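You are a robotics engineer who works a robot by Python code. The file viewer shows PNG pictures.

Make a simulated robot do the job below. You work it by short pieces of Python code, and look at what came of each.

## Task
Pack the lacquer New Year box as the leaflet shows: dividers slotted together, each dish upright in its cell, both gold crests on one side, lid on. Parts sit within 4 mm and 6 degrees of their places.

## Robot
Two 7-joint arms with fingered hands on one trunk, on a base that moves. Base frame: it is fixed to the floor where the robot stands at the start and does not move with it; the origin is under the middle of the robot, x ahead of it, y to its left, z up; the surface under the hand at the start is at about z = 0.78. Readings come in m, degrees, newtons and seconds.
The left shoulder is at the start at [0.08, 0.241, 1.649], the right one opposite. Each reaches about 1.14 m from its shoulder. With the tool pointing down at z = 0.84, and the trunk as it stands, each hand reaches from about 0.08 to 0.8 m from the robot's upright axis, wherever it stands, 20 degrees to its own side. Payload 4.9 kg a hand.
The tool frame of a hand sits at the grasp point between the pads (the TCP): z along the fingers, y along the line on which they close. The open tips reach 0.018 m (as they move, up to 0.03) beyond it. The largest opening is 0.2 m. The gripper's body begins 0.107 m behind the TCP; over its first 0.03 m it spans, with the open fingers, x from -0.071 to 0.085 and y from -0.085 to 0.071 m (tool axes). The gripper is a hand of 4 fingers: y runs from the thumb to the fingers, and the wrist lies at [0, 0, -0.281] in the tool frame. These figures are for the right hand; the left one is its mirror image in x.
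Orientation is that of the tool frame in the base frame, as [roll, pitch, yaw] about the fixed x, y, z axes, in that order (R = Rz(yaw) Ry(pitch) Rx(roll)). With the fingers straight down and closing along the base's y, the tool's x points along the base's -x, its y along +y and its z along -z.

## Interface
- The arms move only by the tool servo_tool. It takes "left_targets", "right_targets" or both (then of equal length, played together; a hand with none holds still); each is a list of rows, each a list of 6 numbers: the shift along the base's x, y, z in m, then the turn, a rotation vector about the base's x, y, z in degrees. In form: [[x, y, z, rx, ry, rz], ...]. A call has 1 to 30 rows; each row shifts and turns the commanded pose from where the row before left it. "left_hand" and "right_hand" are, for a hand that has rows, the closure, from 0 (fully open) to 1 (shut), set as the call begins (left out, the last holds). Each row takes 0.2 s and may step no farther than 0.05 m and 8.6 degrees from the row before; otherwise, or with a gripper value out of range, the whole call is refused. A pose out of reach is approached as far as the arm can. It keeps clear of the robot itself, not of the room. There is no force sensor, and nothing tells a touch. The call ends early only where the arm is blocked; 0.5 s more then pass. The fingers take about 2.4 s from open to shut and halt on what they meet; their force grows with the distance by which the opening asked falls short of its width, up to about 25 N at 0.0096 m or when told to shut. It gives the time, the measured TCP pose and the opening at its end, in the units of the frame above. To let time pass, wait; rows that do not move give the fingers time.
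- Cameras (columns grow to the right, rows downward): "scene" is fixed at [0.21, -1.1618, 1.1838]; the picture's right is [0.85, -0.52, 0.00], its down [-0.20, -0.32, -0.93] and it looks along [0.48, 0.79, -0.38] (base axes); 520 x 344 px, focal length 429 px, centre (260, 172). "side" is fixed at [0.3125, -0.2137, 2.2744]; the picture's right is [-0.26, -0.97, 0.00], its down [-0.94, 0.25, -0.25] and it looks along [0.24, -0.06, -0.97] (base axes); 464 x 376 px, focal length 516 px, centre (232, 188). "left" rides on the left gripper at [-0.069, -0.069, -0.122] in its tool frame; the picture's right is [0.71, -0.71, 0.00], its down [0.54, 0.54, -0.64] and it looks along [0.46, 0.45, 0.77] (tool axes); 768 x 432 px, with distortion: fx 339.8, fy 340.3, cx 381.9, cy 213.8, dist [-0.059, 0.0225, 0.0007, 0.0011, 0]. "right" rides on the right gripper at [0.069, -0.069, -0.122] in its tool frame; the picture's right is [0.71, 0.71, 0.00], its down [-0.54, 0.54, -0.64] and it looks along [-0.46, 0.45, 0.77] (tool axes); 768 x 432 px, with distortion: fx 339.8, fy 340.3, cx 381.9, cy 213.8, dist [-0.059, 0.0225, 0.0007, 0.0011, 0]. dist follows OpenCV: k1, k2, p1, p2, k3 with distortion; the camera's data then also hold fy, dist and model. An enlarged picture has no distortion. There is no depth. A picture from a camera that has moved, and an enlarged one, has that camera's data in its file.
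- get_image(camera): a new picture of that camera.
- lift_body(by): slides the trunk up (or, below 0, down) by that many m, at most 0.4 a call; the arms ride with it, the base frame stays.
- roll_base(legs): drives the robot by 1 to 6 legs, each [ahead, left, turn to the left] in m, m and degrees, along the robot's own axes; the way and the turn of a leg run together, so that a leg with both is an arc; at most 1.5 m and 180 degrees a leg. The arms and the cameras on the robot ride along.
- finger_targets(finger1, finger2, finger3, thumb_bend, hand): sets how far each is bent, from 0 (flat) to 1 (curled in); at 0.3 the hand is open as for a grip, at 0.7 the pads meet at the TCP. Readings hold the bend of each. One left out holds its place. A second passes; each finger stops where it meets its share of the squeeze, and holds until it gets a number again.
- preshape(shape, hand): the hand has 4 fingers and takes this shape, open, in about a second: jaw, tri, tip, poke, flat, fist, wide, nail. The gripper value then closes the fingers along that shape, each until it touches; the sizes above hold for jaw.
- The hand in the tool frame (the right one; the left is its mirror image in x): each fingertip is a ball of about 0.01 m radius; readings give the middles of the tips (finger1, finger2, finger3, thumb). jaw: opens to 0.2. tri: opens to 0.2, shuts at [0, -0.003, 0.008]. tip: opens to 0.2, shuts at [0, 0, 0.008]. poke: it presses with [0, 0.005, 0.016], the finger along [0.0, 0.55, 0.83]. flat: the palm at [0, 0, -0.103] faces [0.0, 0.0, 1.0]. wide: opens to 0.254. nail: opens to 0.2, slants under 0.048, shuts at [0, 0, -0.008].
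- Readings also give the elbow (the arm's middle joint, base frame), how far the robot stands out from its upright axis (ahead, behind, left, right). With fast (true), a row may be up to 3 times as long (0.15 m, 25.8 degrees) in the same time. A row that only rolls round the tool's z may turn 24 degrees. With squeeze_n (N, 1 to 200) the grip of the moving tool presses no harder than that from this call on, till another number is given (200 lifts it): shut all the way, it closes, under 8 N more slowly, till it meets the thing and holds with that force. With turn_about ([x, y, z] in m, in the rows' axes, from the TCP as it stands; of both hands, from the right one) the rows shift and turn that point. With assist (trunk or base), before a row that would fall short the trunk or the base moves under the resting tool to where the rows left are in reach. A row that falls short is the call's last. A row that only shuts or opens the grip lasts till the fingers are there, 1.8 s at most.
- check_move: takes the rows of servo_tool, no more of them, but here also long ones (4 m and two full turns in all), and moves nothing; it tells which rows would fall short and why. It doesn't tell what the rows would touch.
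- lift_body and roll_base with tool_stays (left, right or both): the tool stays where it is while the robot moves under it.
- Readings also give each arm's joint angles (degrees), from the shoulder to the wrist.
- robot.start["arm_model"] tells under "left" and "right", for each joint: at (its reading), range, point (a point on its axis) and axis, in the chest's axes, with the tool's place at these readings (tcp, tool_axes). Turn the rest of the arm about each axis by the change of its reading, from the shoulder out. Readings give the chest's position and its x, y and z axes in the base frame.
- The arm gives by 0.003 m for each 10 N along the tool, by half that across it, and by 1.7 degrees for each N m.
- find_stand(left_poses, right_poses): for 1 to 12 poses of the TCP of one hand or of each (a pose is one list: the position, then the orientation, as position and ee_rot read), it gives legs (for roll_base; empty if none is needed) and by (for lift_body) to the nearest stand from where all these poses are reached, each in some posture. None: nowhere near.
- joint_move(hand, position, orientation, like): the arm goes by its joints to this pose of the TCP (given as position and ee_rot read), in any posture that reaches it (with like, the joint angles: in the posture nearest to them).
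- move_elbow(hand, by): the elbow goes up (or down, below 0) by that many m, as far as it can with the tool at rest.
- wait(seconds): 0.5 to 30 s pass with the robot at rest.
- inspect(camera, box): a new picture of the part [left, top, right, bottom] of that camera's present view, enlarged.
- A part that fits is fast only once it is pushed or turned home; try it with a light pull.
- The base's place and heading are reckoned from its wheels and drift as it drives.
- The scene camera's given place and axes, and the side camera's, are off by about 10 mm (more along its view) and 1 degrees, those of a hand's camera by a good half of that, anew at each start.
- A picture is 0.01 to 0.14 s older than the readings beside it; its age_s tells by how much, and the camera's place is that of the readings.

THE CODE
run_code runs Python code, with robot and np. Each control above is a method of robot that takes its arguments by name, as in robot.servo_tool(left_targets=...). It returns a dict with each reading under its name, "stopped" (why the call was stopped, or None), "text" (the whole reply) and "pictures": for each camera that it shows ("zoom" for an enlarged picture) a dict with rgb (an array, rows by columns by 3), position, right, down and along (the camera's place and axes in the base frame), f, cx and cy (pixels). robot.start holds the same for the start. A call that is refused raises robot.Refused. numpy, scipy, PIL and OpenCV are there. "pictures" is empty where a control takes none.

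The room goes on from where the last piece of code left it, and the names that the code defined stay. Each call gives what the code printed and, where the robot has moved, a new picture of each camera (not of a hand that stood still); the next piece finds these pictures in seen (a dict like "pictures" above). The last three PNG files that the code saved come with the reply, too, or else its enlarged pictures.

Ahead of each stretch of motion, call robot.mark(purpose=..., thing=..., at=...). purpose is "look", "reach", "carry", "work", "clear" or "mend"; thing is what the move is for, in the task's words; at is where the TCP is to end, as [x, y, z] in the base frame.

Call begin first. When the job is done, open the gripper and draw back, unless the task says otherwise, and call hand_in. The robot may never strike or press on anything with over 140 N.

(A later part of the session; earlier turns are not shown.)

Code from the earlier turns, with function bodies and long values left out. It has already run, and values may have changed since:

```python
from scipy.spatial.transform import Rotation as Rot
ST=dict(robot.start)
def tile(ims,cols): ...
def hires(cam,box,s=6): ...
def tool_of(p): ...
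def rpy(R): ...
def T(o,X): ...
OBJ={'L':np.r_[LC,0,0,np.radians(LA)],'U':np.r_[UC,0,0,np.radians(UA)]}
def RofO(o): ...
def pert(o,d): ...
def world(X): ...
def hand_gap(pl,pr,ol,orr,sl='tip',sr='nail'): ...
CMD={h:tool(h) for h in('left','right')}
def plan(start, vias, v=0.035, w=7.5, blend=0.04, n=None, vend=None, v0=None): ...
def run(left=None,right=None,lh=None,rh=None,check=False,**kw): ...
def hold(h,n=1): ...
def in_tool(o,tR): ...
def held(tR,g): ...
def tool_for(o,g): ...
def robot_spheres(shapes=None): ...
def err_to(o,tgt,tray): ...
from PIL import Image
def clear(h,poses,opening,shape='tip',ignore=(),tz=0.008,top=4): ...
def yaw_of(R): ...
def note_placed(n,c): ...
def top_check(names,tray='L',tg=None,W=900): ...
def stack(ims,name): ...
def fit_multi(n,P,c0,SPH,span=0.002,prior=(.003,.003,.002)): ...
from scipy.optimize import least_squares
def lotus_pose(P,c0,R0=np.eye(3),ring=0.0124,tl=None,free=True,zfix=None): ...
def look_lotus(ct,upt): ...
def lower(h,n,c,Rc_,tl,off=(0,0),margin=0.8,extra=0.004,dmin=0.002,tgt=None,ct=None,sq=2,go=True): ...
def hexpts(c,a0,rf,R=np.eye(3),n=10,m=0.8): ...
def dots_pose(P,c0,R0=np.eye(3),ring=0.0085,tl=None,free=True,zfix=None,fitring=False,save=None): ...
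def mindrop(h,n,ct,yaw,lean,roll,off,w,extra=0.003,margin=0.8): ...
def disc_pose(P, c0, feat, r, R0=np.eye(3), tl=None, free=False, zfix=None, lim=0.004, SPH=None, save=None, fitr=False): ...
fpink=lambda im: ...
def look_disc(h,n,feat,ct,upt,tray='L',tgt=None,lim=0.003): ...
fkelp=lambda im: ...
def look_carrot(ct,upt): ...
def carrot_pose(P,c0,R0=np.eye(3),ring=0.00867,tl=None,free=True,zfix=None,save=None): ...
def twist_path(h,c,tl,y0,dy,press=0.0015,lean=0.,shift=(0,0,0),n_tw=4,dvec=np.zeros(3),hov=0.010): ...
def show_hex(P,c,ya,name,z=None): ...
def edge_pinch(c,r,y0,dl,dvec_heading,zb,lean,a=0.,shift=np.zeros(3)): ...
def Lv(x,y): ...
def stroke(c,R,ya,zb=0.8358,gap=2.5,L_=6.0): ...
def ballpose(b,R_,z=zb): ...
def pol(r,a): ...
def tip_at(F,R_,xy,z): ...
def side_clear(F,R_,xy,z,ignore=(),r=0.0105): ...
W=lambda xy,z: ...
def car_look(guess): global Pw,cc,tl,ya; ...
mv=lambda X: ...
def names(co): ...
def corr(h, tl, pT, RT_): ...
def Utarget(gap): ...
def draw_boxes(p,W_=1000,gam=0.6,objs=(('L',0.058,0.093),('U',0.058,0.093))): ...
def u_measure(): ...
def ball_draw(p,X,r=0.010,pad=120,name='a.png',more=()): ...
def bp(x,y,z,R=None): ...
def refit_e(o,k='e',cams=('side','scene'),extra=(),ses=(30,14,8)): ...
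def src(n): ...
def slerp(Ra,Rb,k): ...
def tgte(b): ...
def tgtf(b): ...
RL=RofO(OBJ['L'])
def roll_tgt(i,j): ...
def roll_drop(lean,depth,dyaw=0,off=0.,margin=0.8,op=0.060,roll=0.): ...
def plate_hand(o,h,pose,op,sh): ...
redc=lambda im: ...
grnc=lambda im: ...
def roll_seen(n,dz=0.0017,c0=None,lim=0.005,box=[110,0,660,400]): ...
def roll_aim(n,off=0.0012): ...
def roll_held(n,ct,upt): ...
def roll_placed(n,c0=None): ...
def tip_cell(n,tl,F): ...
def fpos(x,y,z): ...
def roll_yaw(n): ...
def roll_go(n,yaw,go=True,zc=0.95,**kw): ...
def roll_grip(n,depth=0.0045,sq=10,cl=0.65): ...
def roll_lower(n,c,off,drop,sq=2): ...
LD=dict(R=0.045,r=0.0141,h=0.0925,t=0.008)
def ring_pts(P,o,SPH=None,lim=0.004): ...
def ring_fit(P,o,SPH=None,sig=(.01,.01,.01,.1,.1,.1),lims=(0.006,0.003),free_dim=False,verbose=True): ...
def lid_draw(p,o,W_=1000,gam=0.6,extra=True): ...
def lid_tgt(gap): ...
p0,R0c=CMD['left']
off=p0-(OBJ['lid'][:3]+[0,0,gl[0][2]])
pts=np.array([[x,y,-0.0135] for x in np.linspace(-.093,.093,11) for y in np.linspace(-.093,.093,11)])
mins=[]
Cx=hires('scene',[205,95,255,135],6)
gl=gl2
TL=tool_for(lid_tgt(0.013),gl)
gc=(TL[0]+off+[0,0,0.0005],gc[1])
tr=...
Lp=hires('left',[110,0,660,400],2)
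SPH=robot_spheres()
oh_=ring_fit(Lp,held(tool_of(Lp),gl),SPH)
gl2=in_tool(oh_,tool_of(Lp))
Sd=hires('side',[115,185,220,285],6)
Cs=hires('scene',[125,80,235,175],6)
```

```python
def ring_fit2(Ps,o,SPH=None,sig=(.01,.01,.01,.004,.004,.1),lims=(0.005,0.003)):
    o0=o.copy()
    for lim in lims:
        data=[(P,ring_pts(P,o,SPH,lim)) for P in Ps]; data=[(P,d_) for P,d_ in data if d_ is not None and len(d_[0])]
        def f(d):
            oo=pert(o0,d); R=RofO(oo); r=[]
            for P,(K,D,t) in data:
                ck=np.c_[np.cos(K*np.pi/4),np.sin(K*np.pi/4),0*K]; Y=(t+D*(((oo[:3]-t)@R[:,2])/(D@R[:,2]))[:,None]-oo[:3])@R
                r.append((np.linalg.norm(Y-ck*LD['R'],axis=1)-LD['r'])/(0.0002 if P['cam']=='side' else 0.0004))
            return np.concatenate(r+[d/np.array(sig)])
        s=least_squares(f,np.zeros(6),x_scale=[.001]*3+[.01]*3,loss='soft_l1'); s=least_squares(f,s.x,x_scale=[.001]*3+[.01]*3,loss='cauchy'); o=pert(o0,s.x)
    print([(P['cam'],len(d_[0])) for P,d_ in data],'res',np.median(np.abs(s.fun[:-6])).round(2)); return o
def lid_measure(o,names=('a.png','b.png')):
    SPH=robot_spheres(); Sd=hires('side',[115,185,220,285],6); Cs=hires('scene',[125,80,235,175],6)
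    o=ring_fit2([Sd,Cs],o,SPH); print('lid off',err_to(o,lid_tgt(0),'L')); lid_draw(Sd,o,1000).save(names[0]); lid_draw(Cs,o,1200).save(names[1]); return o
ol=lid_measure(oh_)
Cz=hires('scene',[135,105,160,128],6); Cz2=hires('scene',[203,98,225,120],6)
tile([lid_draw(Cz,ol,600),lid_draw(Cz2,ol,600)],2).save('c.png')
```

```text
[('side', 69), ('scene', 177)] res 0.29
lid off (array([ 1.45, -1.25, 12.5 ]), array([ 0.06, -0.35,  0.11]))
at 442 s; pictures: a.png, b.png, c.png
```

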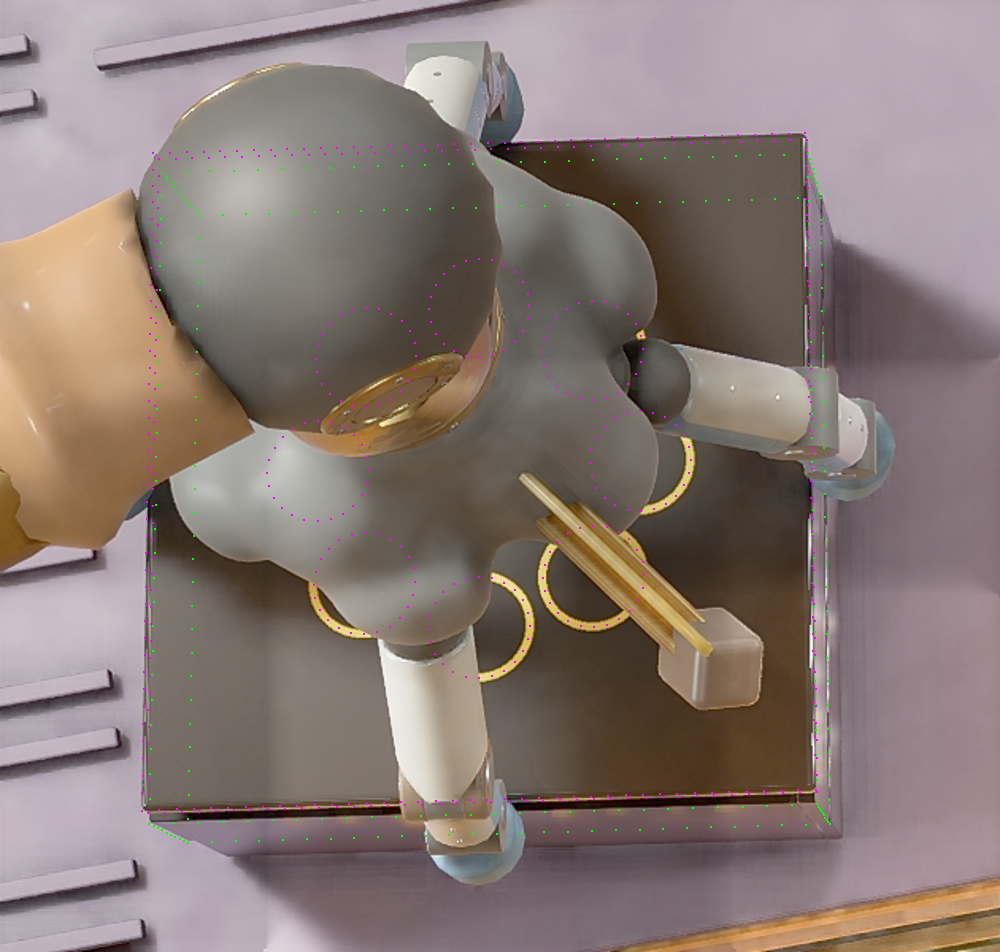

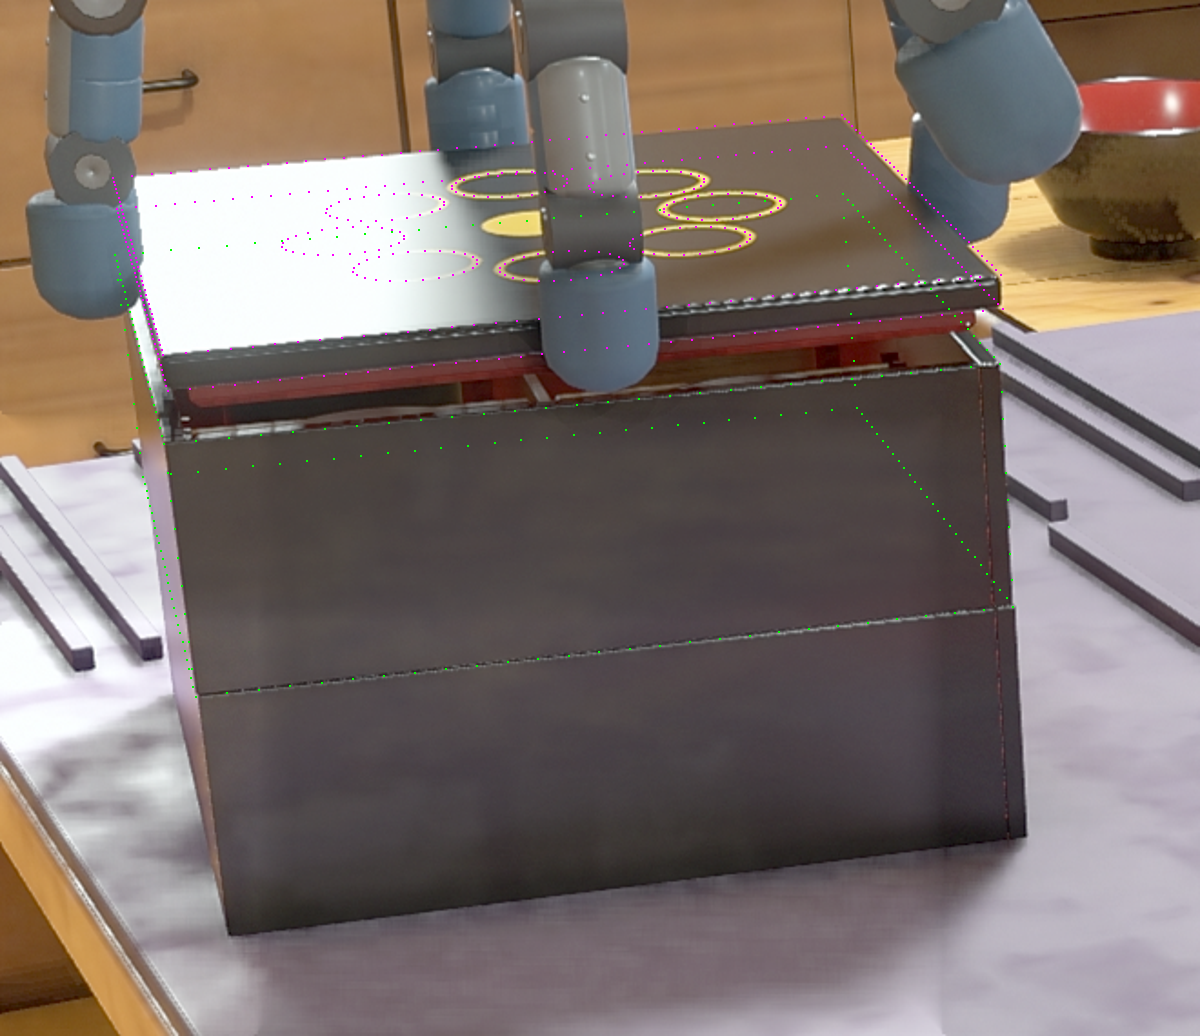

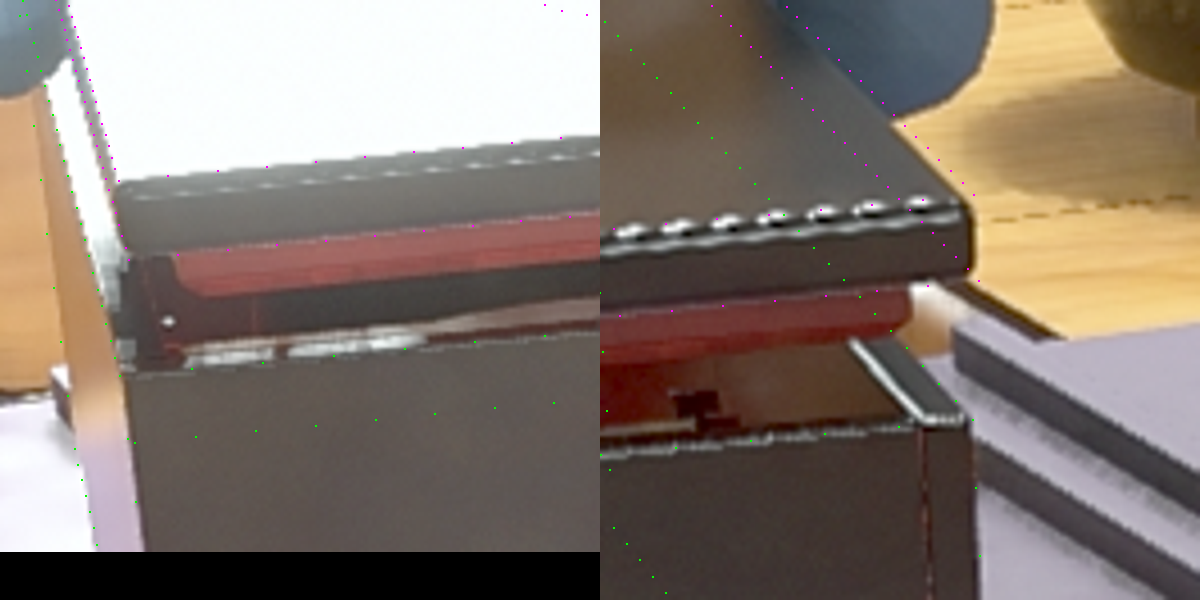

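```python
p0,R0=CMD['left']
d_=RL@np.array([-0.00145,0.00125,-0.005])
tgt=(p0+d_, Rot.from_rotvec(np.radians([0,0,-0.1])).as_matrix()@R0)
robot.mark(purpose='carry',thing='lid',at=[float(x) for x in tgt[0]])
r=run(left=plan(CMD['left'],[tgt],v=0.003,n=3))
ol_s=ol.copy(); ol_s[:3]+=d_
ol=lid_measure(ol_s)
```

```text
left t=442.7 [ 0.5805 -0.0991  0.9255] err mm [ 0.   1.3 -0.2] deg [-0.02  0.13  0.29] open 0.1824 q [41.4, 49.6, -112.2, 107.8, 44.9, -85.9, 63.0] chest z 1.5697
   tips [[-0.1006, -0.0011, 0.0084], [-0.0001, 0.098, 0.0091], [0.1004, -0.0005, 0.0091], [-0.0004, -0.1005, 0.0098]] [0.34, 0.34, 0.34, 0.34]
[('side', 68), ('scene', 177)] res 0.28
lid off (array([-0.88,  0.29,  7.66]), array([ 0.03, -0.35,  0.04]))
at 443 s; pictures: scene, left, side, a.png, b.png
```

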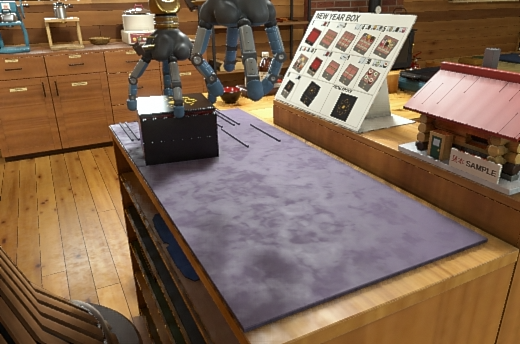

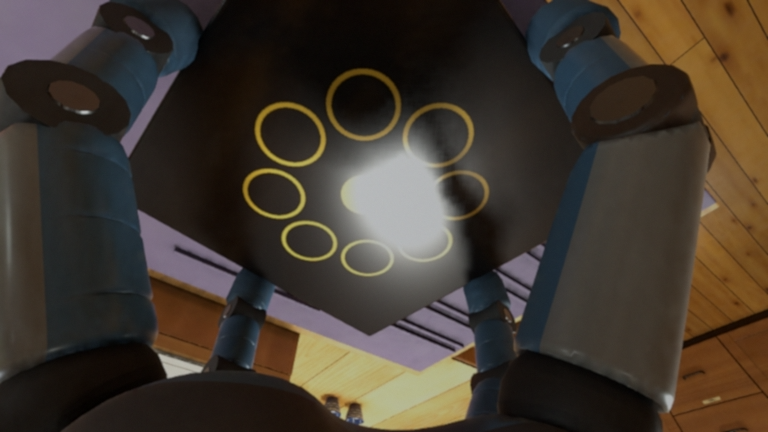

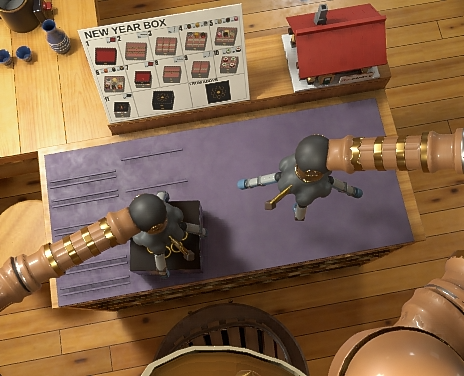

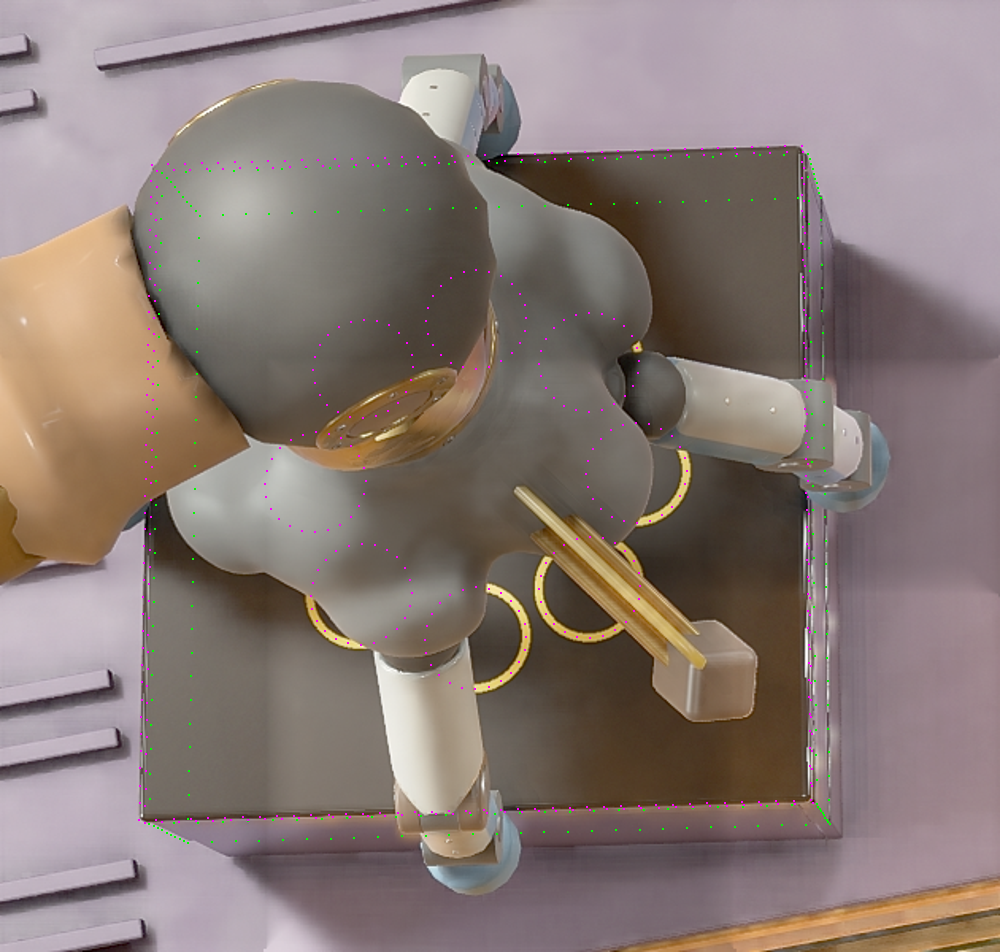

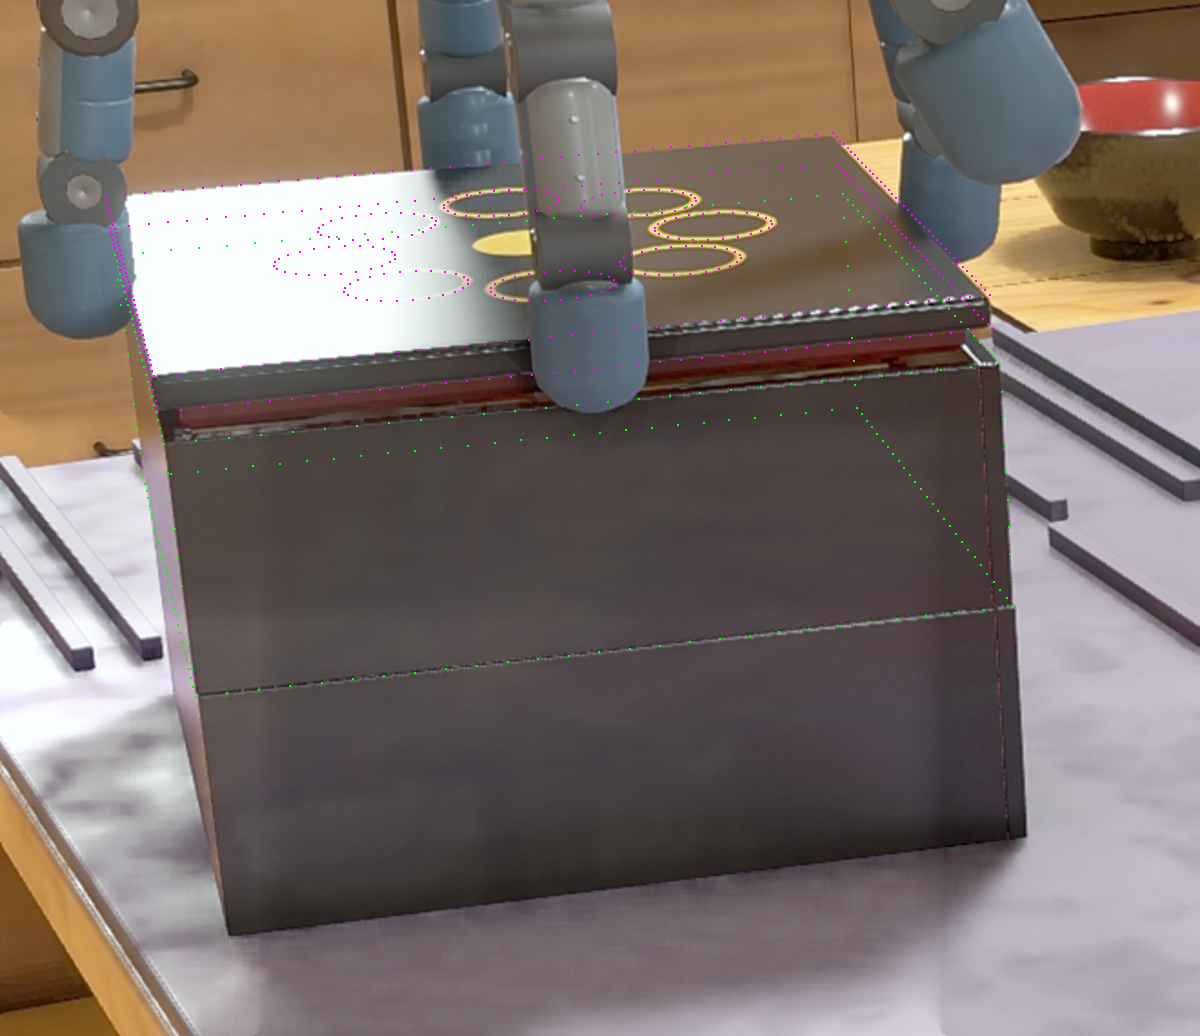

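```python
p0,R0=CMD['left']
d_=RL@np.array([0.0006,-0.0002,0])
v1=(p0+d_+[0,0,-0.002],R0); v2=(p0+d_+[0,0,-0.0085],R0)
robot.mark(purpose='work',thing='lid',at=[float(x) for x in v2[0]])
r=run(left=plan(CMD['left'],[v1,v2],v=0.002,n=5,blend=0.001))
ol_s=ol.copy(); ol_s[:3]=lid_tgt(0)[:3]
ol=lid_measure(ol_s)
```

```text
left t=444.0 [ 0.5822 -0.1019  0.9186] err mm [ 1.1 -1.3  1.4] deg [0.08 0.06 0.29] open 0.1824 q [41.1, 49.2, -112.4, 106.8, 44.6, -85.3, 62.6] chest z 1.5697
   tips [[-0.1006, -0.0011, 0.0084], [-0.0001, 0.098, 0.0091], [0.1005, -0.0003, 0.0093], [-0.0004, -0.1005, 0.0098]] [0.34, 0.34, 0.34, 0.34]
[('side', 71), ('scene', 176)] res 0.28
lid off (array([-0.32, -0.56,  0.78]), array([ 0.03, -0.29,  0.01]))
at 444 s; pictures: scene, left, side, a.png, b.png
```

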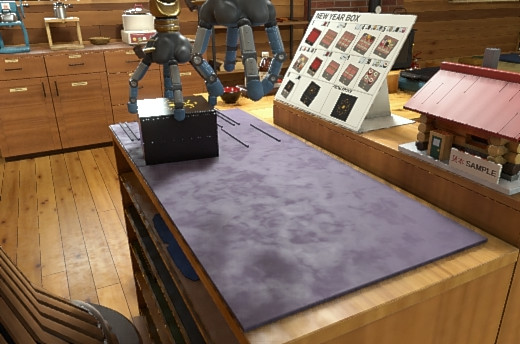

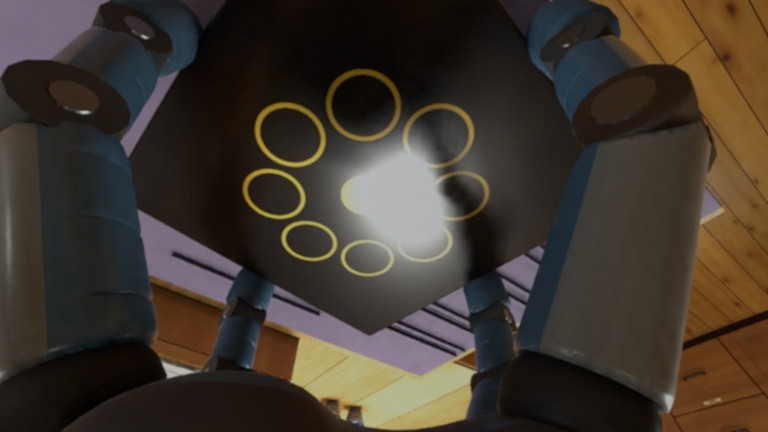

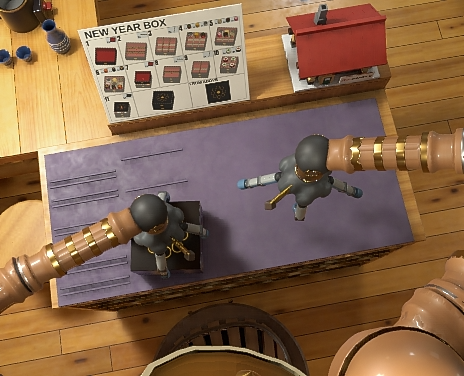

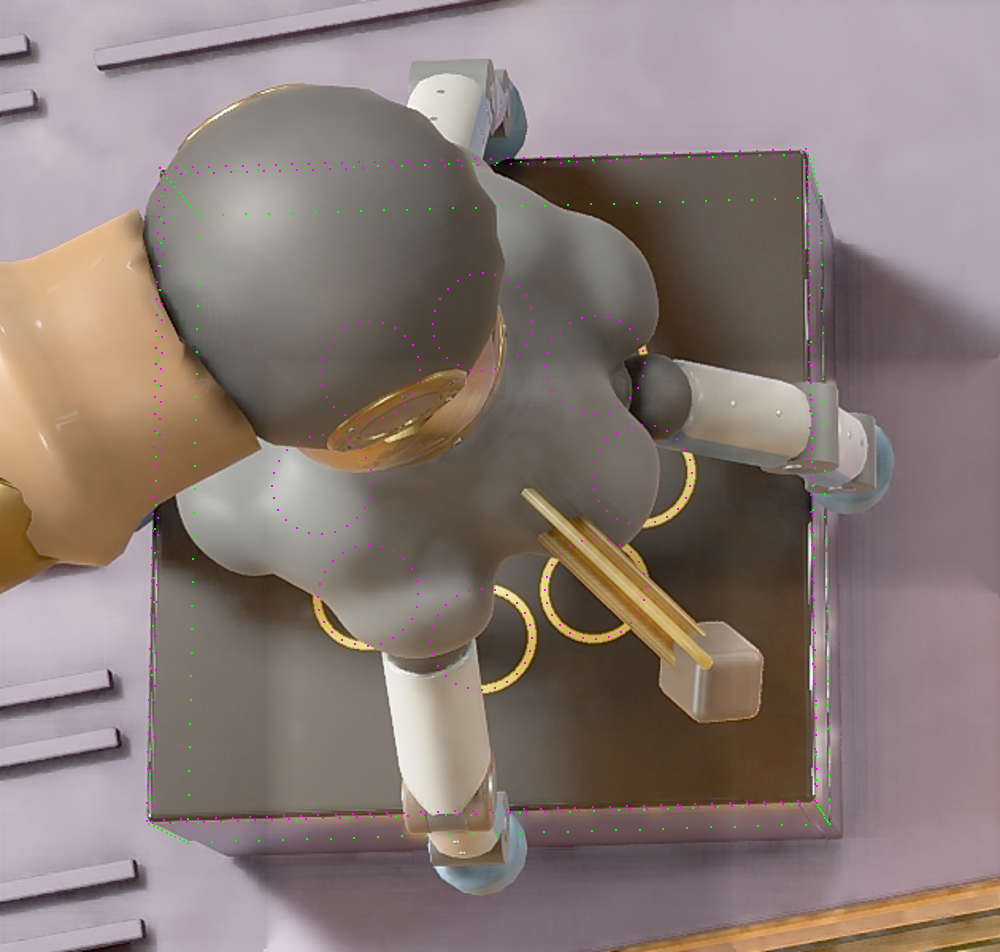

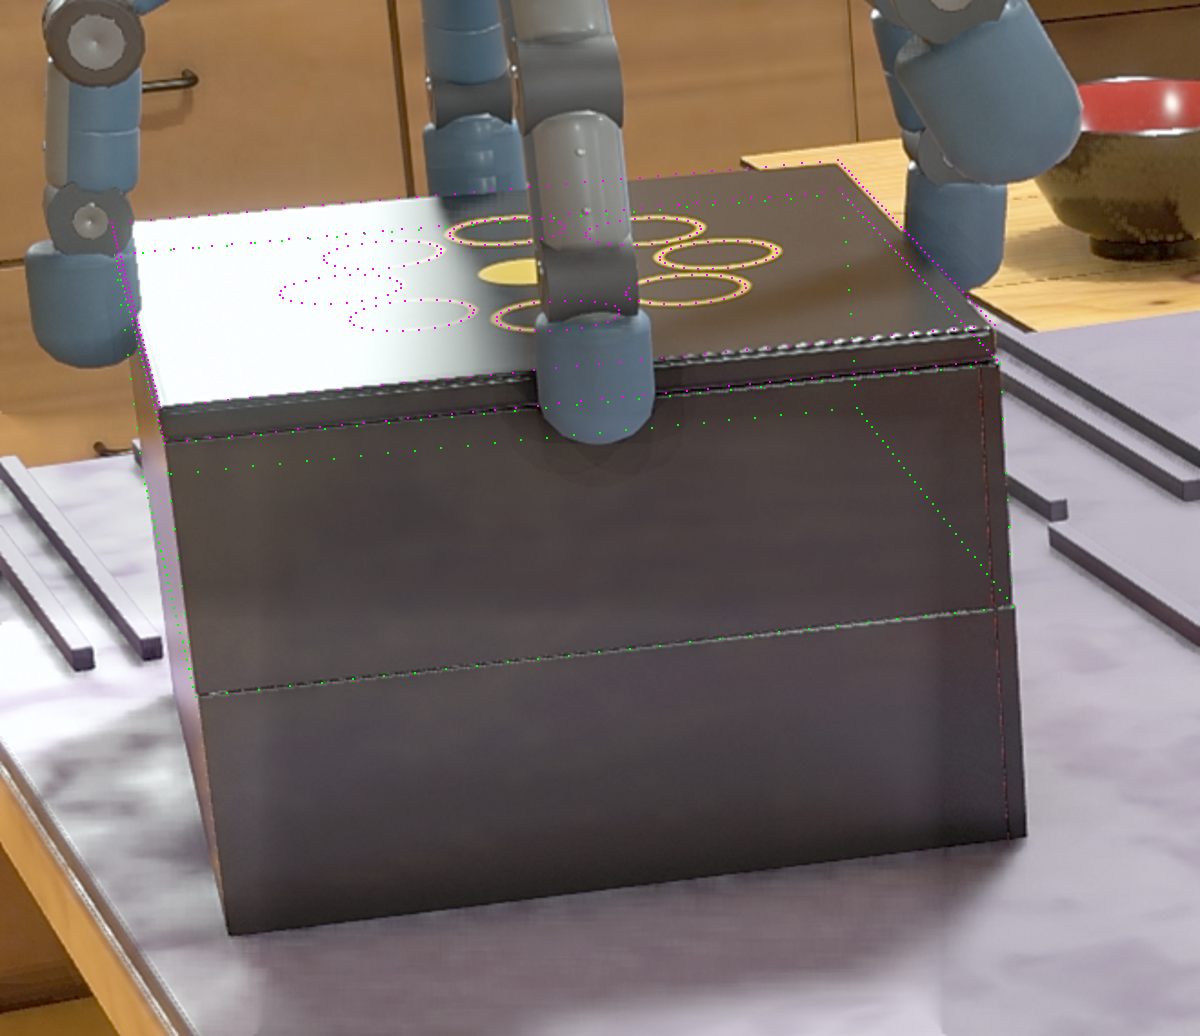

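```python
p0,R0=CMD['left']
tgt=(p0+[0,0,-0.0015], Rot.from_rotvec(RL@np.radians([0,0.35,0])).as_matrix()@R0)
robot.mark(purpose='work',thing='lid',at=[float(x) for x in tgt[0]])
r=run(left=plan(CMD['left'],[tgt],v=0.001,n=2))
ol=lid_measure(ol)
```

```text
left t=444.7 [ 0.5826 -0.1024  0.9181] err mm [ 1.6 -1.7  2.4] deg [-0.1  -0.18  0.01] open 0.1824 q [41.1, 49.2, -112.4, 106.6, 44.7, -85.2, 62.3] chest z 1.5684
   tips [[-0.1003, 0.0, 0.0093], [-0.0001, 0.098, 0.0091], [0.099, -0.0001, 0.0096], [-0.0004, -0.1005, 0.0098]] [0.34, 0.34, 0.34, 0.34]
[('side', 73), ('scene', 178)] res 0.3
lid off (array([-0.26, -0.5 ,  0.45]), array([ 0.03, -0.07, -0.02]))
at 445 s; pictures: scene, side, a.png, b.png
```

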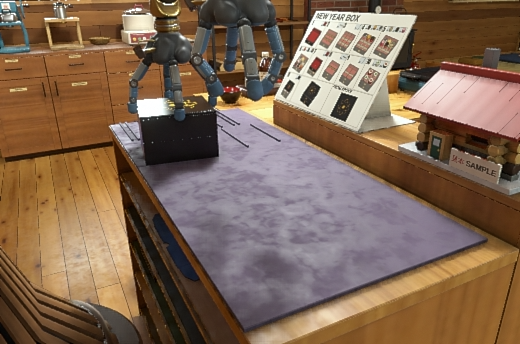

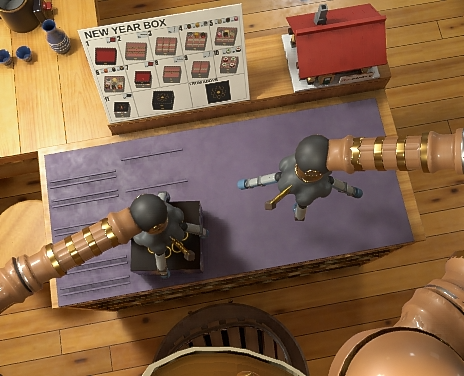

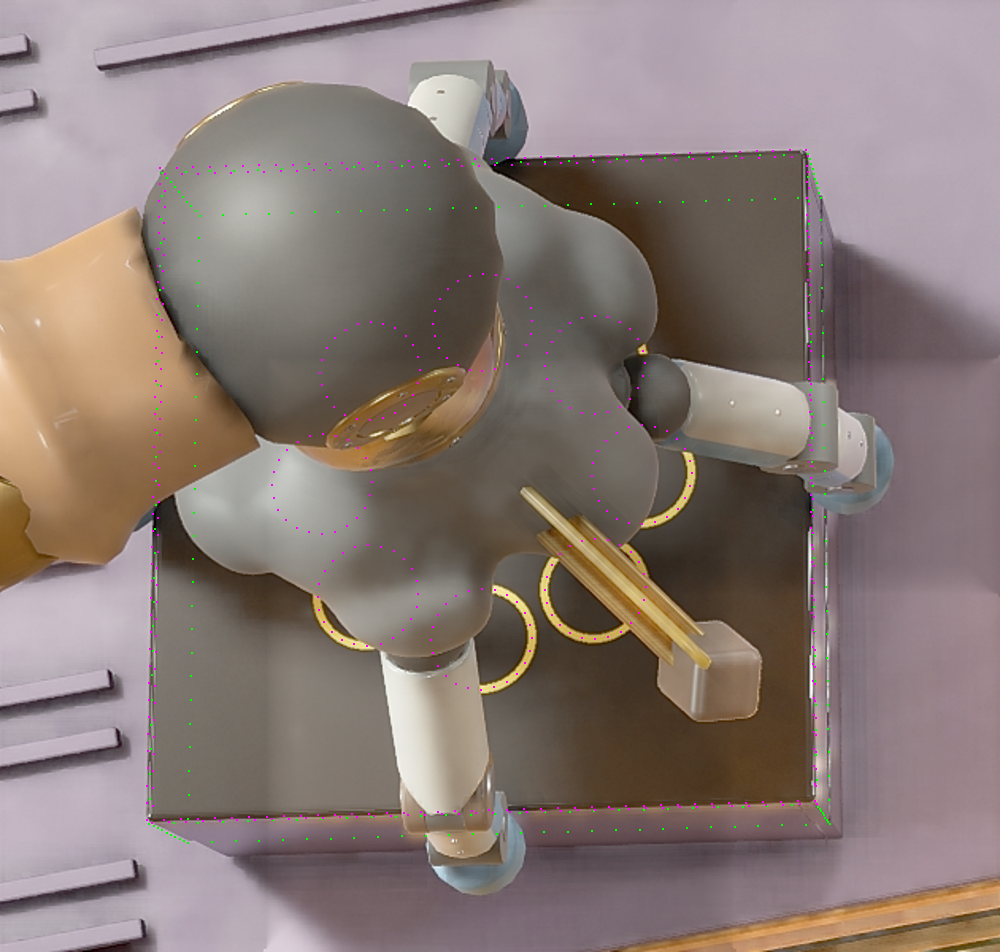

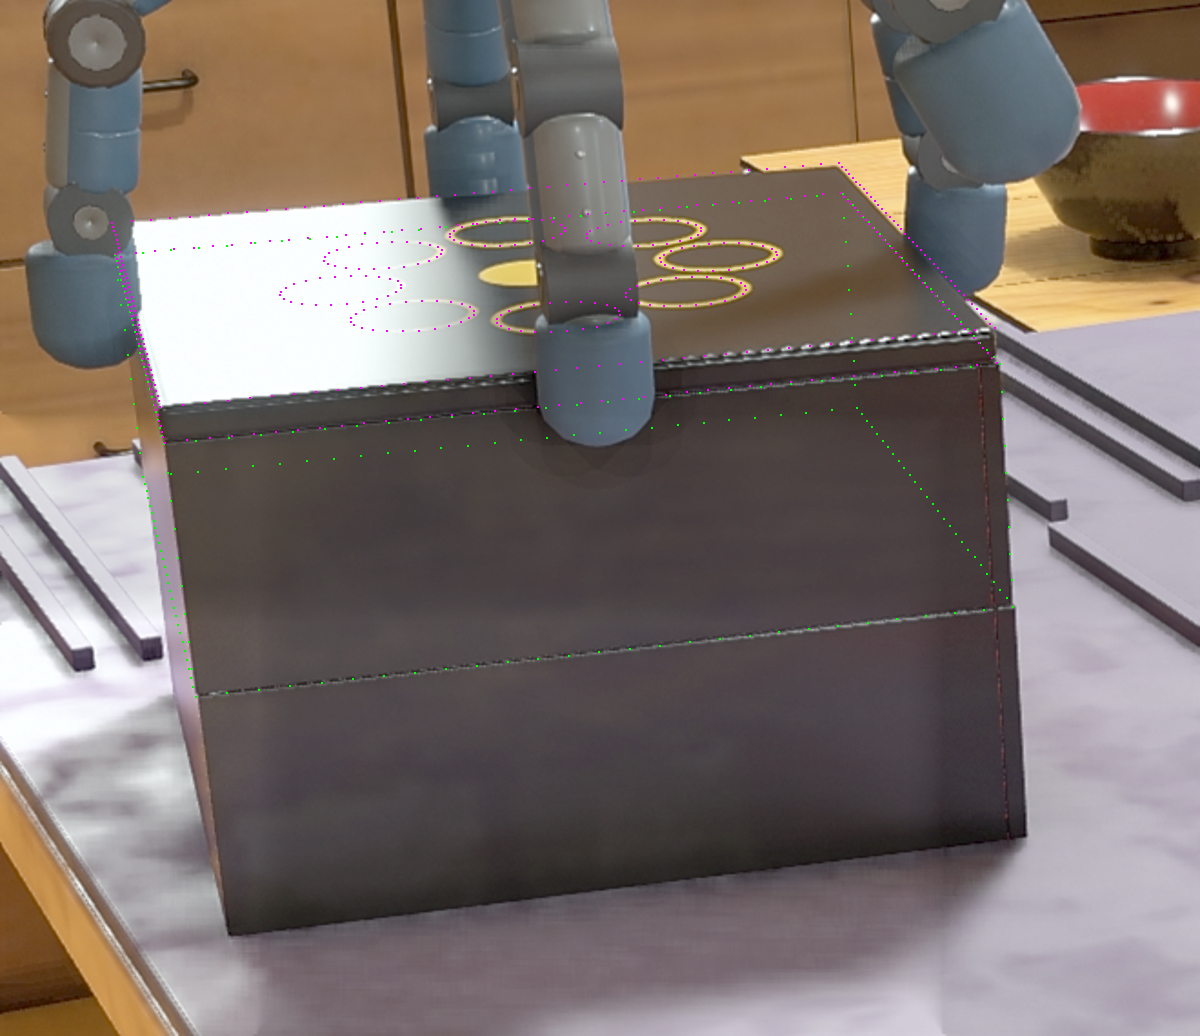

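```python
p0,R0=CMD['left']
robot.mark(purpose='clear',thing='lid',at=[0.60,0.13,1.03])
r=run(left=[(p0+[0.0005,-0.0005,0.0008],R0),(p0+[0.001,-0.001,0.0015],R0),(p0+[0.001,-0.001,0.0015],R0)],lh=0.0)
print(ST['left_opening'])
ol=lid_measure(ol)
```

```text
left t=445.7 [ 0.582  -0.1012  0.9172] err mm [-0.1  0.5 -0. ] deg [-0.01 -0.09 -0.16] open 0.1978 q [40.9, 49.2, -112.3, 106.6, 44.7, -85.3, 62.2] chest z 1.568
   tips [[-0.1089, -0.001, 0.009], [0.0004, 0.1093, 0.009], [0.1092, -0.0004, 0.0075], [-0.0001, -0.1089, 0.009]] [0.31, 0.3, 0.3, 0.31]
0.1978
[('side', 72), ('scene', 180)] res 0.3
lid off (array([-0.22, -0.43,  0.44]), array([ 0.03, -0.08, -0.08]))
at 446 s; pictures: scene, left, side, a.png, b.png
```

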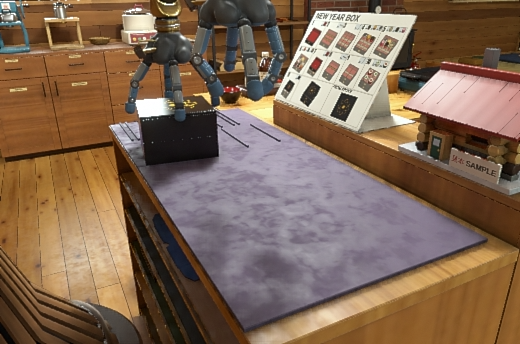

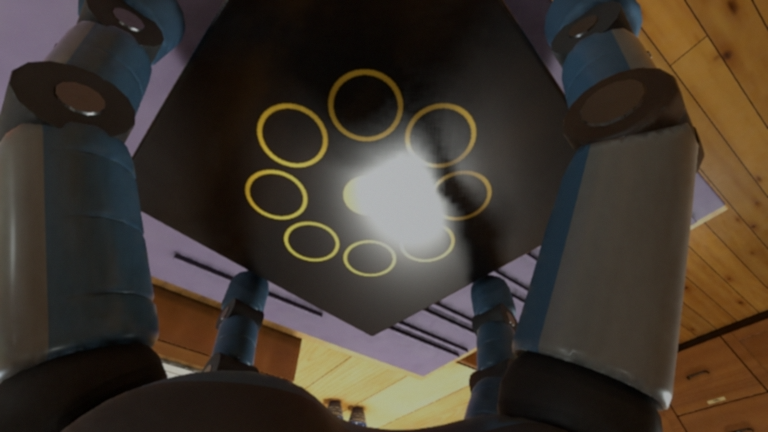

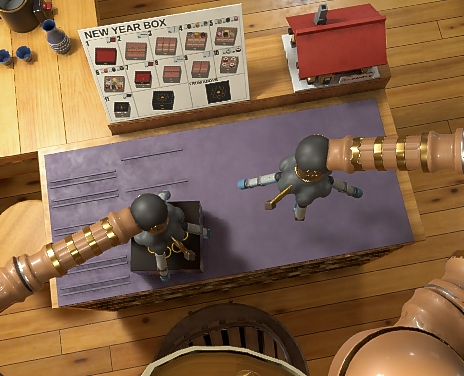

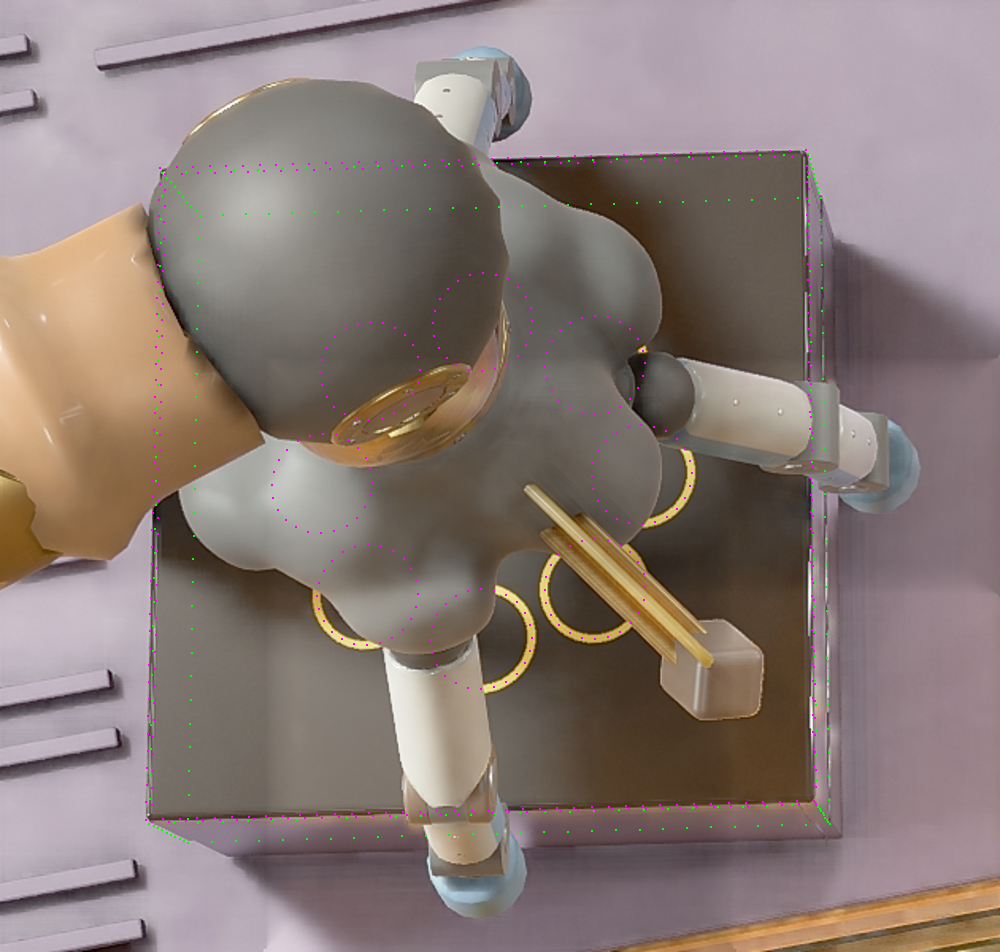

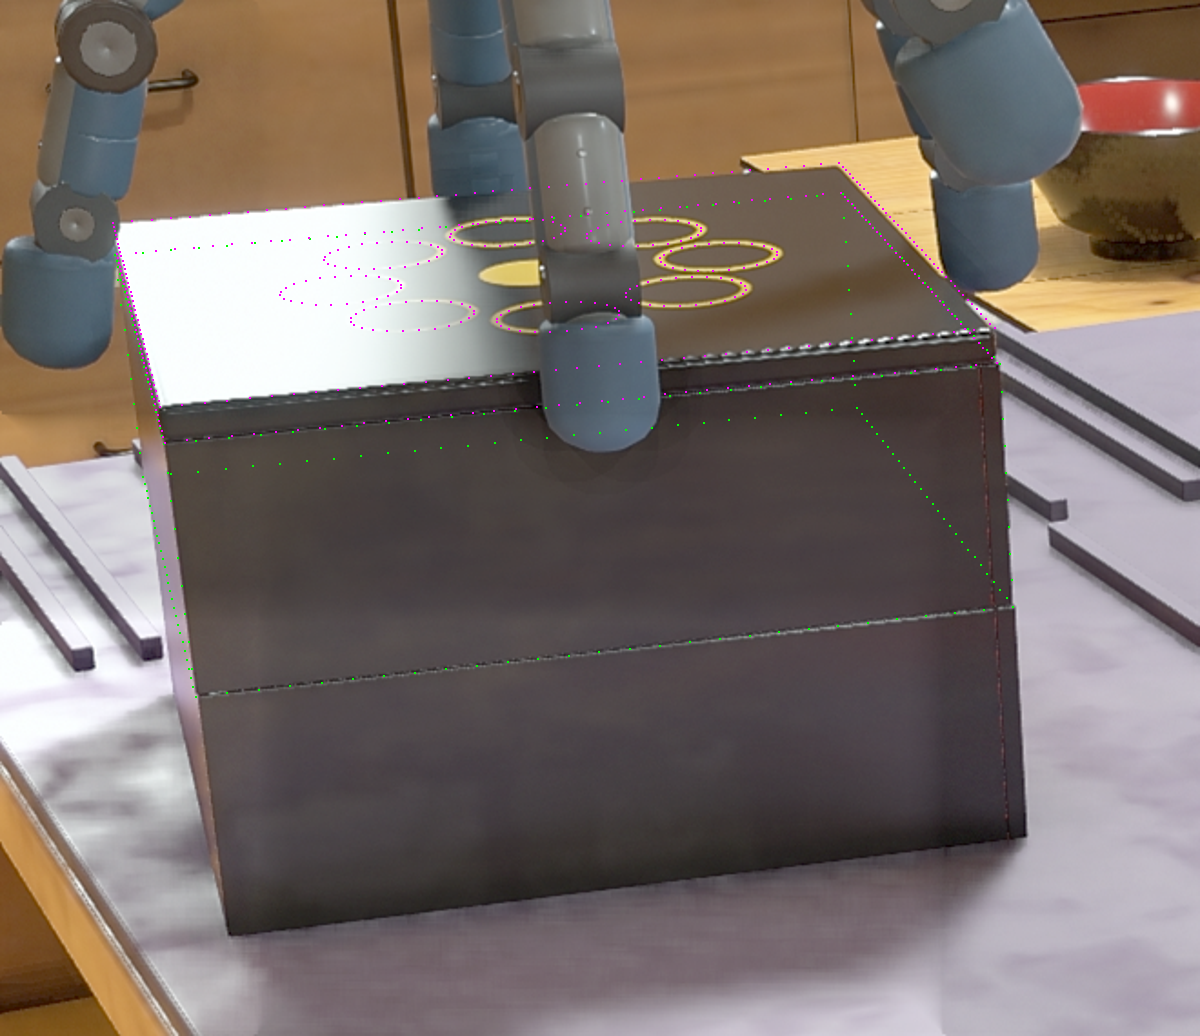

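```python
p0,R0=CMD['left']
path=plan(CMD['left'],[(p0+[0,0,0.075],R0),(np.array([0.58,0.16,1.03]),R0)],v=0.035,blend=0.035)
rc=run(left=path,check=True)
print(len(path), [np.round(p[0],3).tolist() for p in path[:8]])
```

```text
every row is in reach
left fingertips at the last pose, as now bent (base frame): [[0.554, 0.056, 1.02], [0.687, 0.134, 1.019], [0.607, 0.266, 1.021], [0.475, 0.186, 1.021]]
13 [[0.582, -0.102, 0.927], [0.582, -0.102, 0.949], [0.582, -0.096, 0.98], [0.582, -0.07, 0.997], [0.582, -0.038, 1.001], [0.581, -0.005, 1.006], [0.581, 0.027, 1.011], [0.581, 0.059, 1.015]]
at 446 s; pictures: scene, side
```

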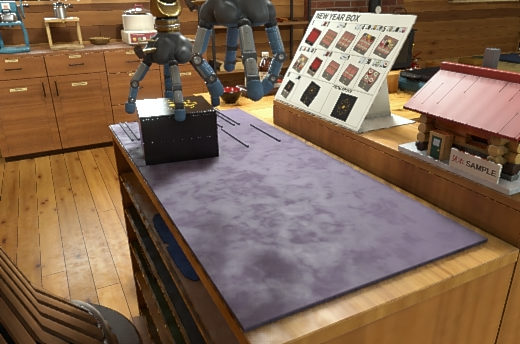

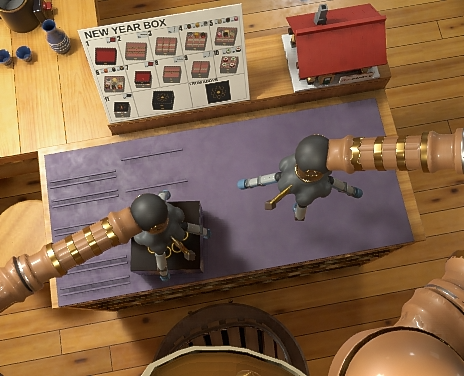

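```python
robot.mark(purpose='clear',thing='lid',at=[0.58,0.16,1.03])
r=run(left=path)
ol=lid_measure(ol)
```

```text
left t=448.9 [0.5804 0.1611 1.0306] err mm [0.4 1.1 0.6] deg [-0.12 -0.22 -0.21] open 0.1999 q [74.1, 67.7, -115.5, 124.2, 57.1, -83.7, 43.2] chest z 1.568
   tips [[-0.1099, 0.0002, 0.008], [0.0004, 0.1093, 0.009], [0.1097, -0.0002, 0.0082], [-0.0004, -0.1102, 0.0096]] [0.3, 0.3, 0.3, 0.3]
[('side', 384), ('scene', 278)] res 0.27
lid off (array([-0.23, -0.4 ,  0.44]), array([ 0.02, -0.06, -0.06]))
at 449 s; pictures: scene, left, side, a.png, b.png
```

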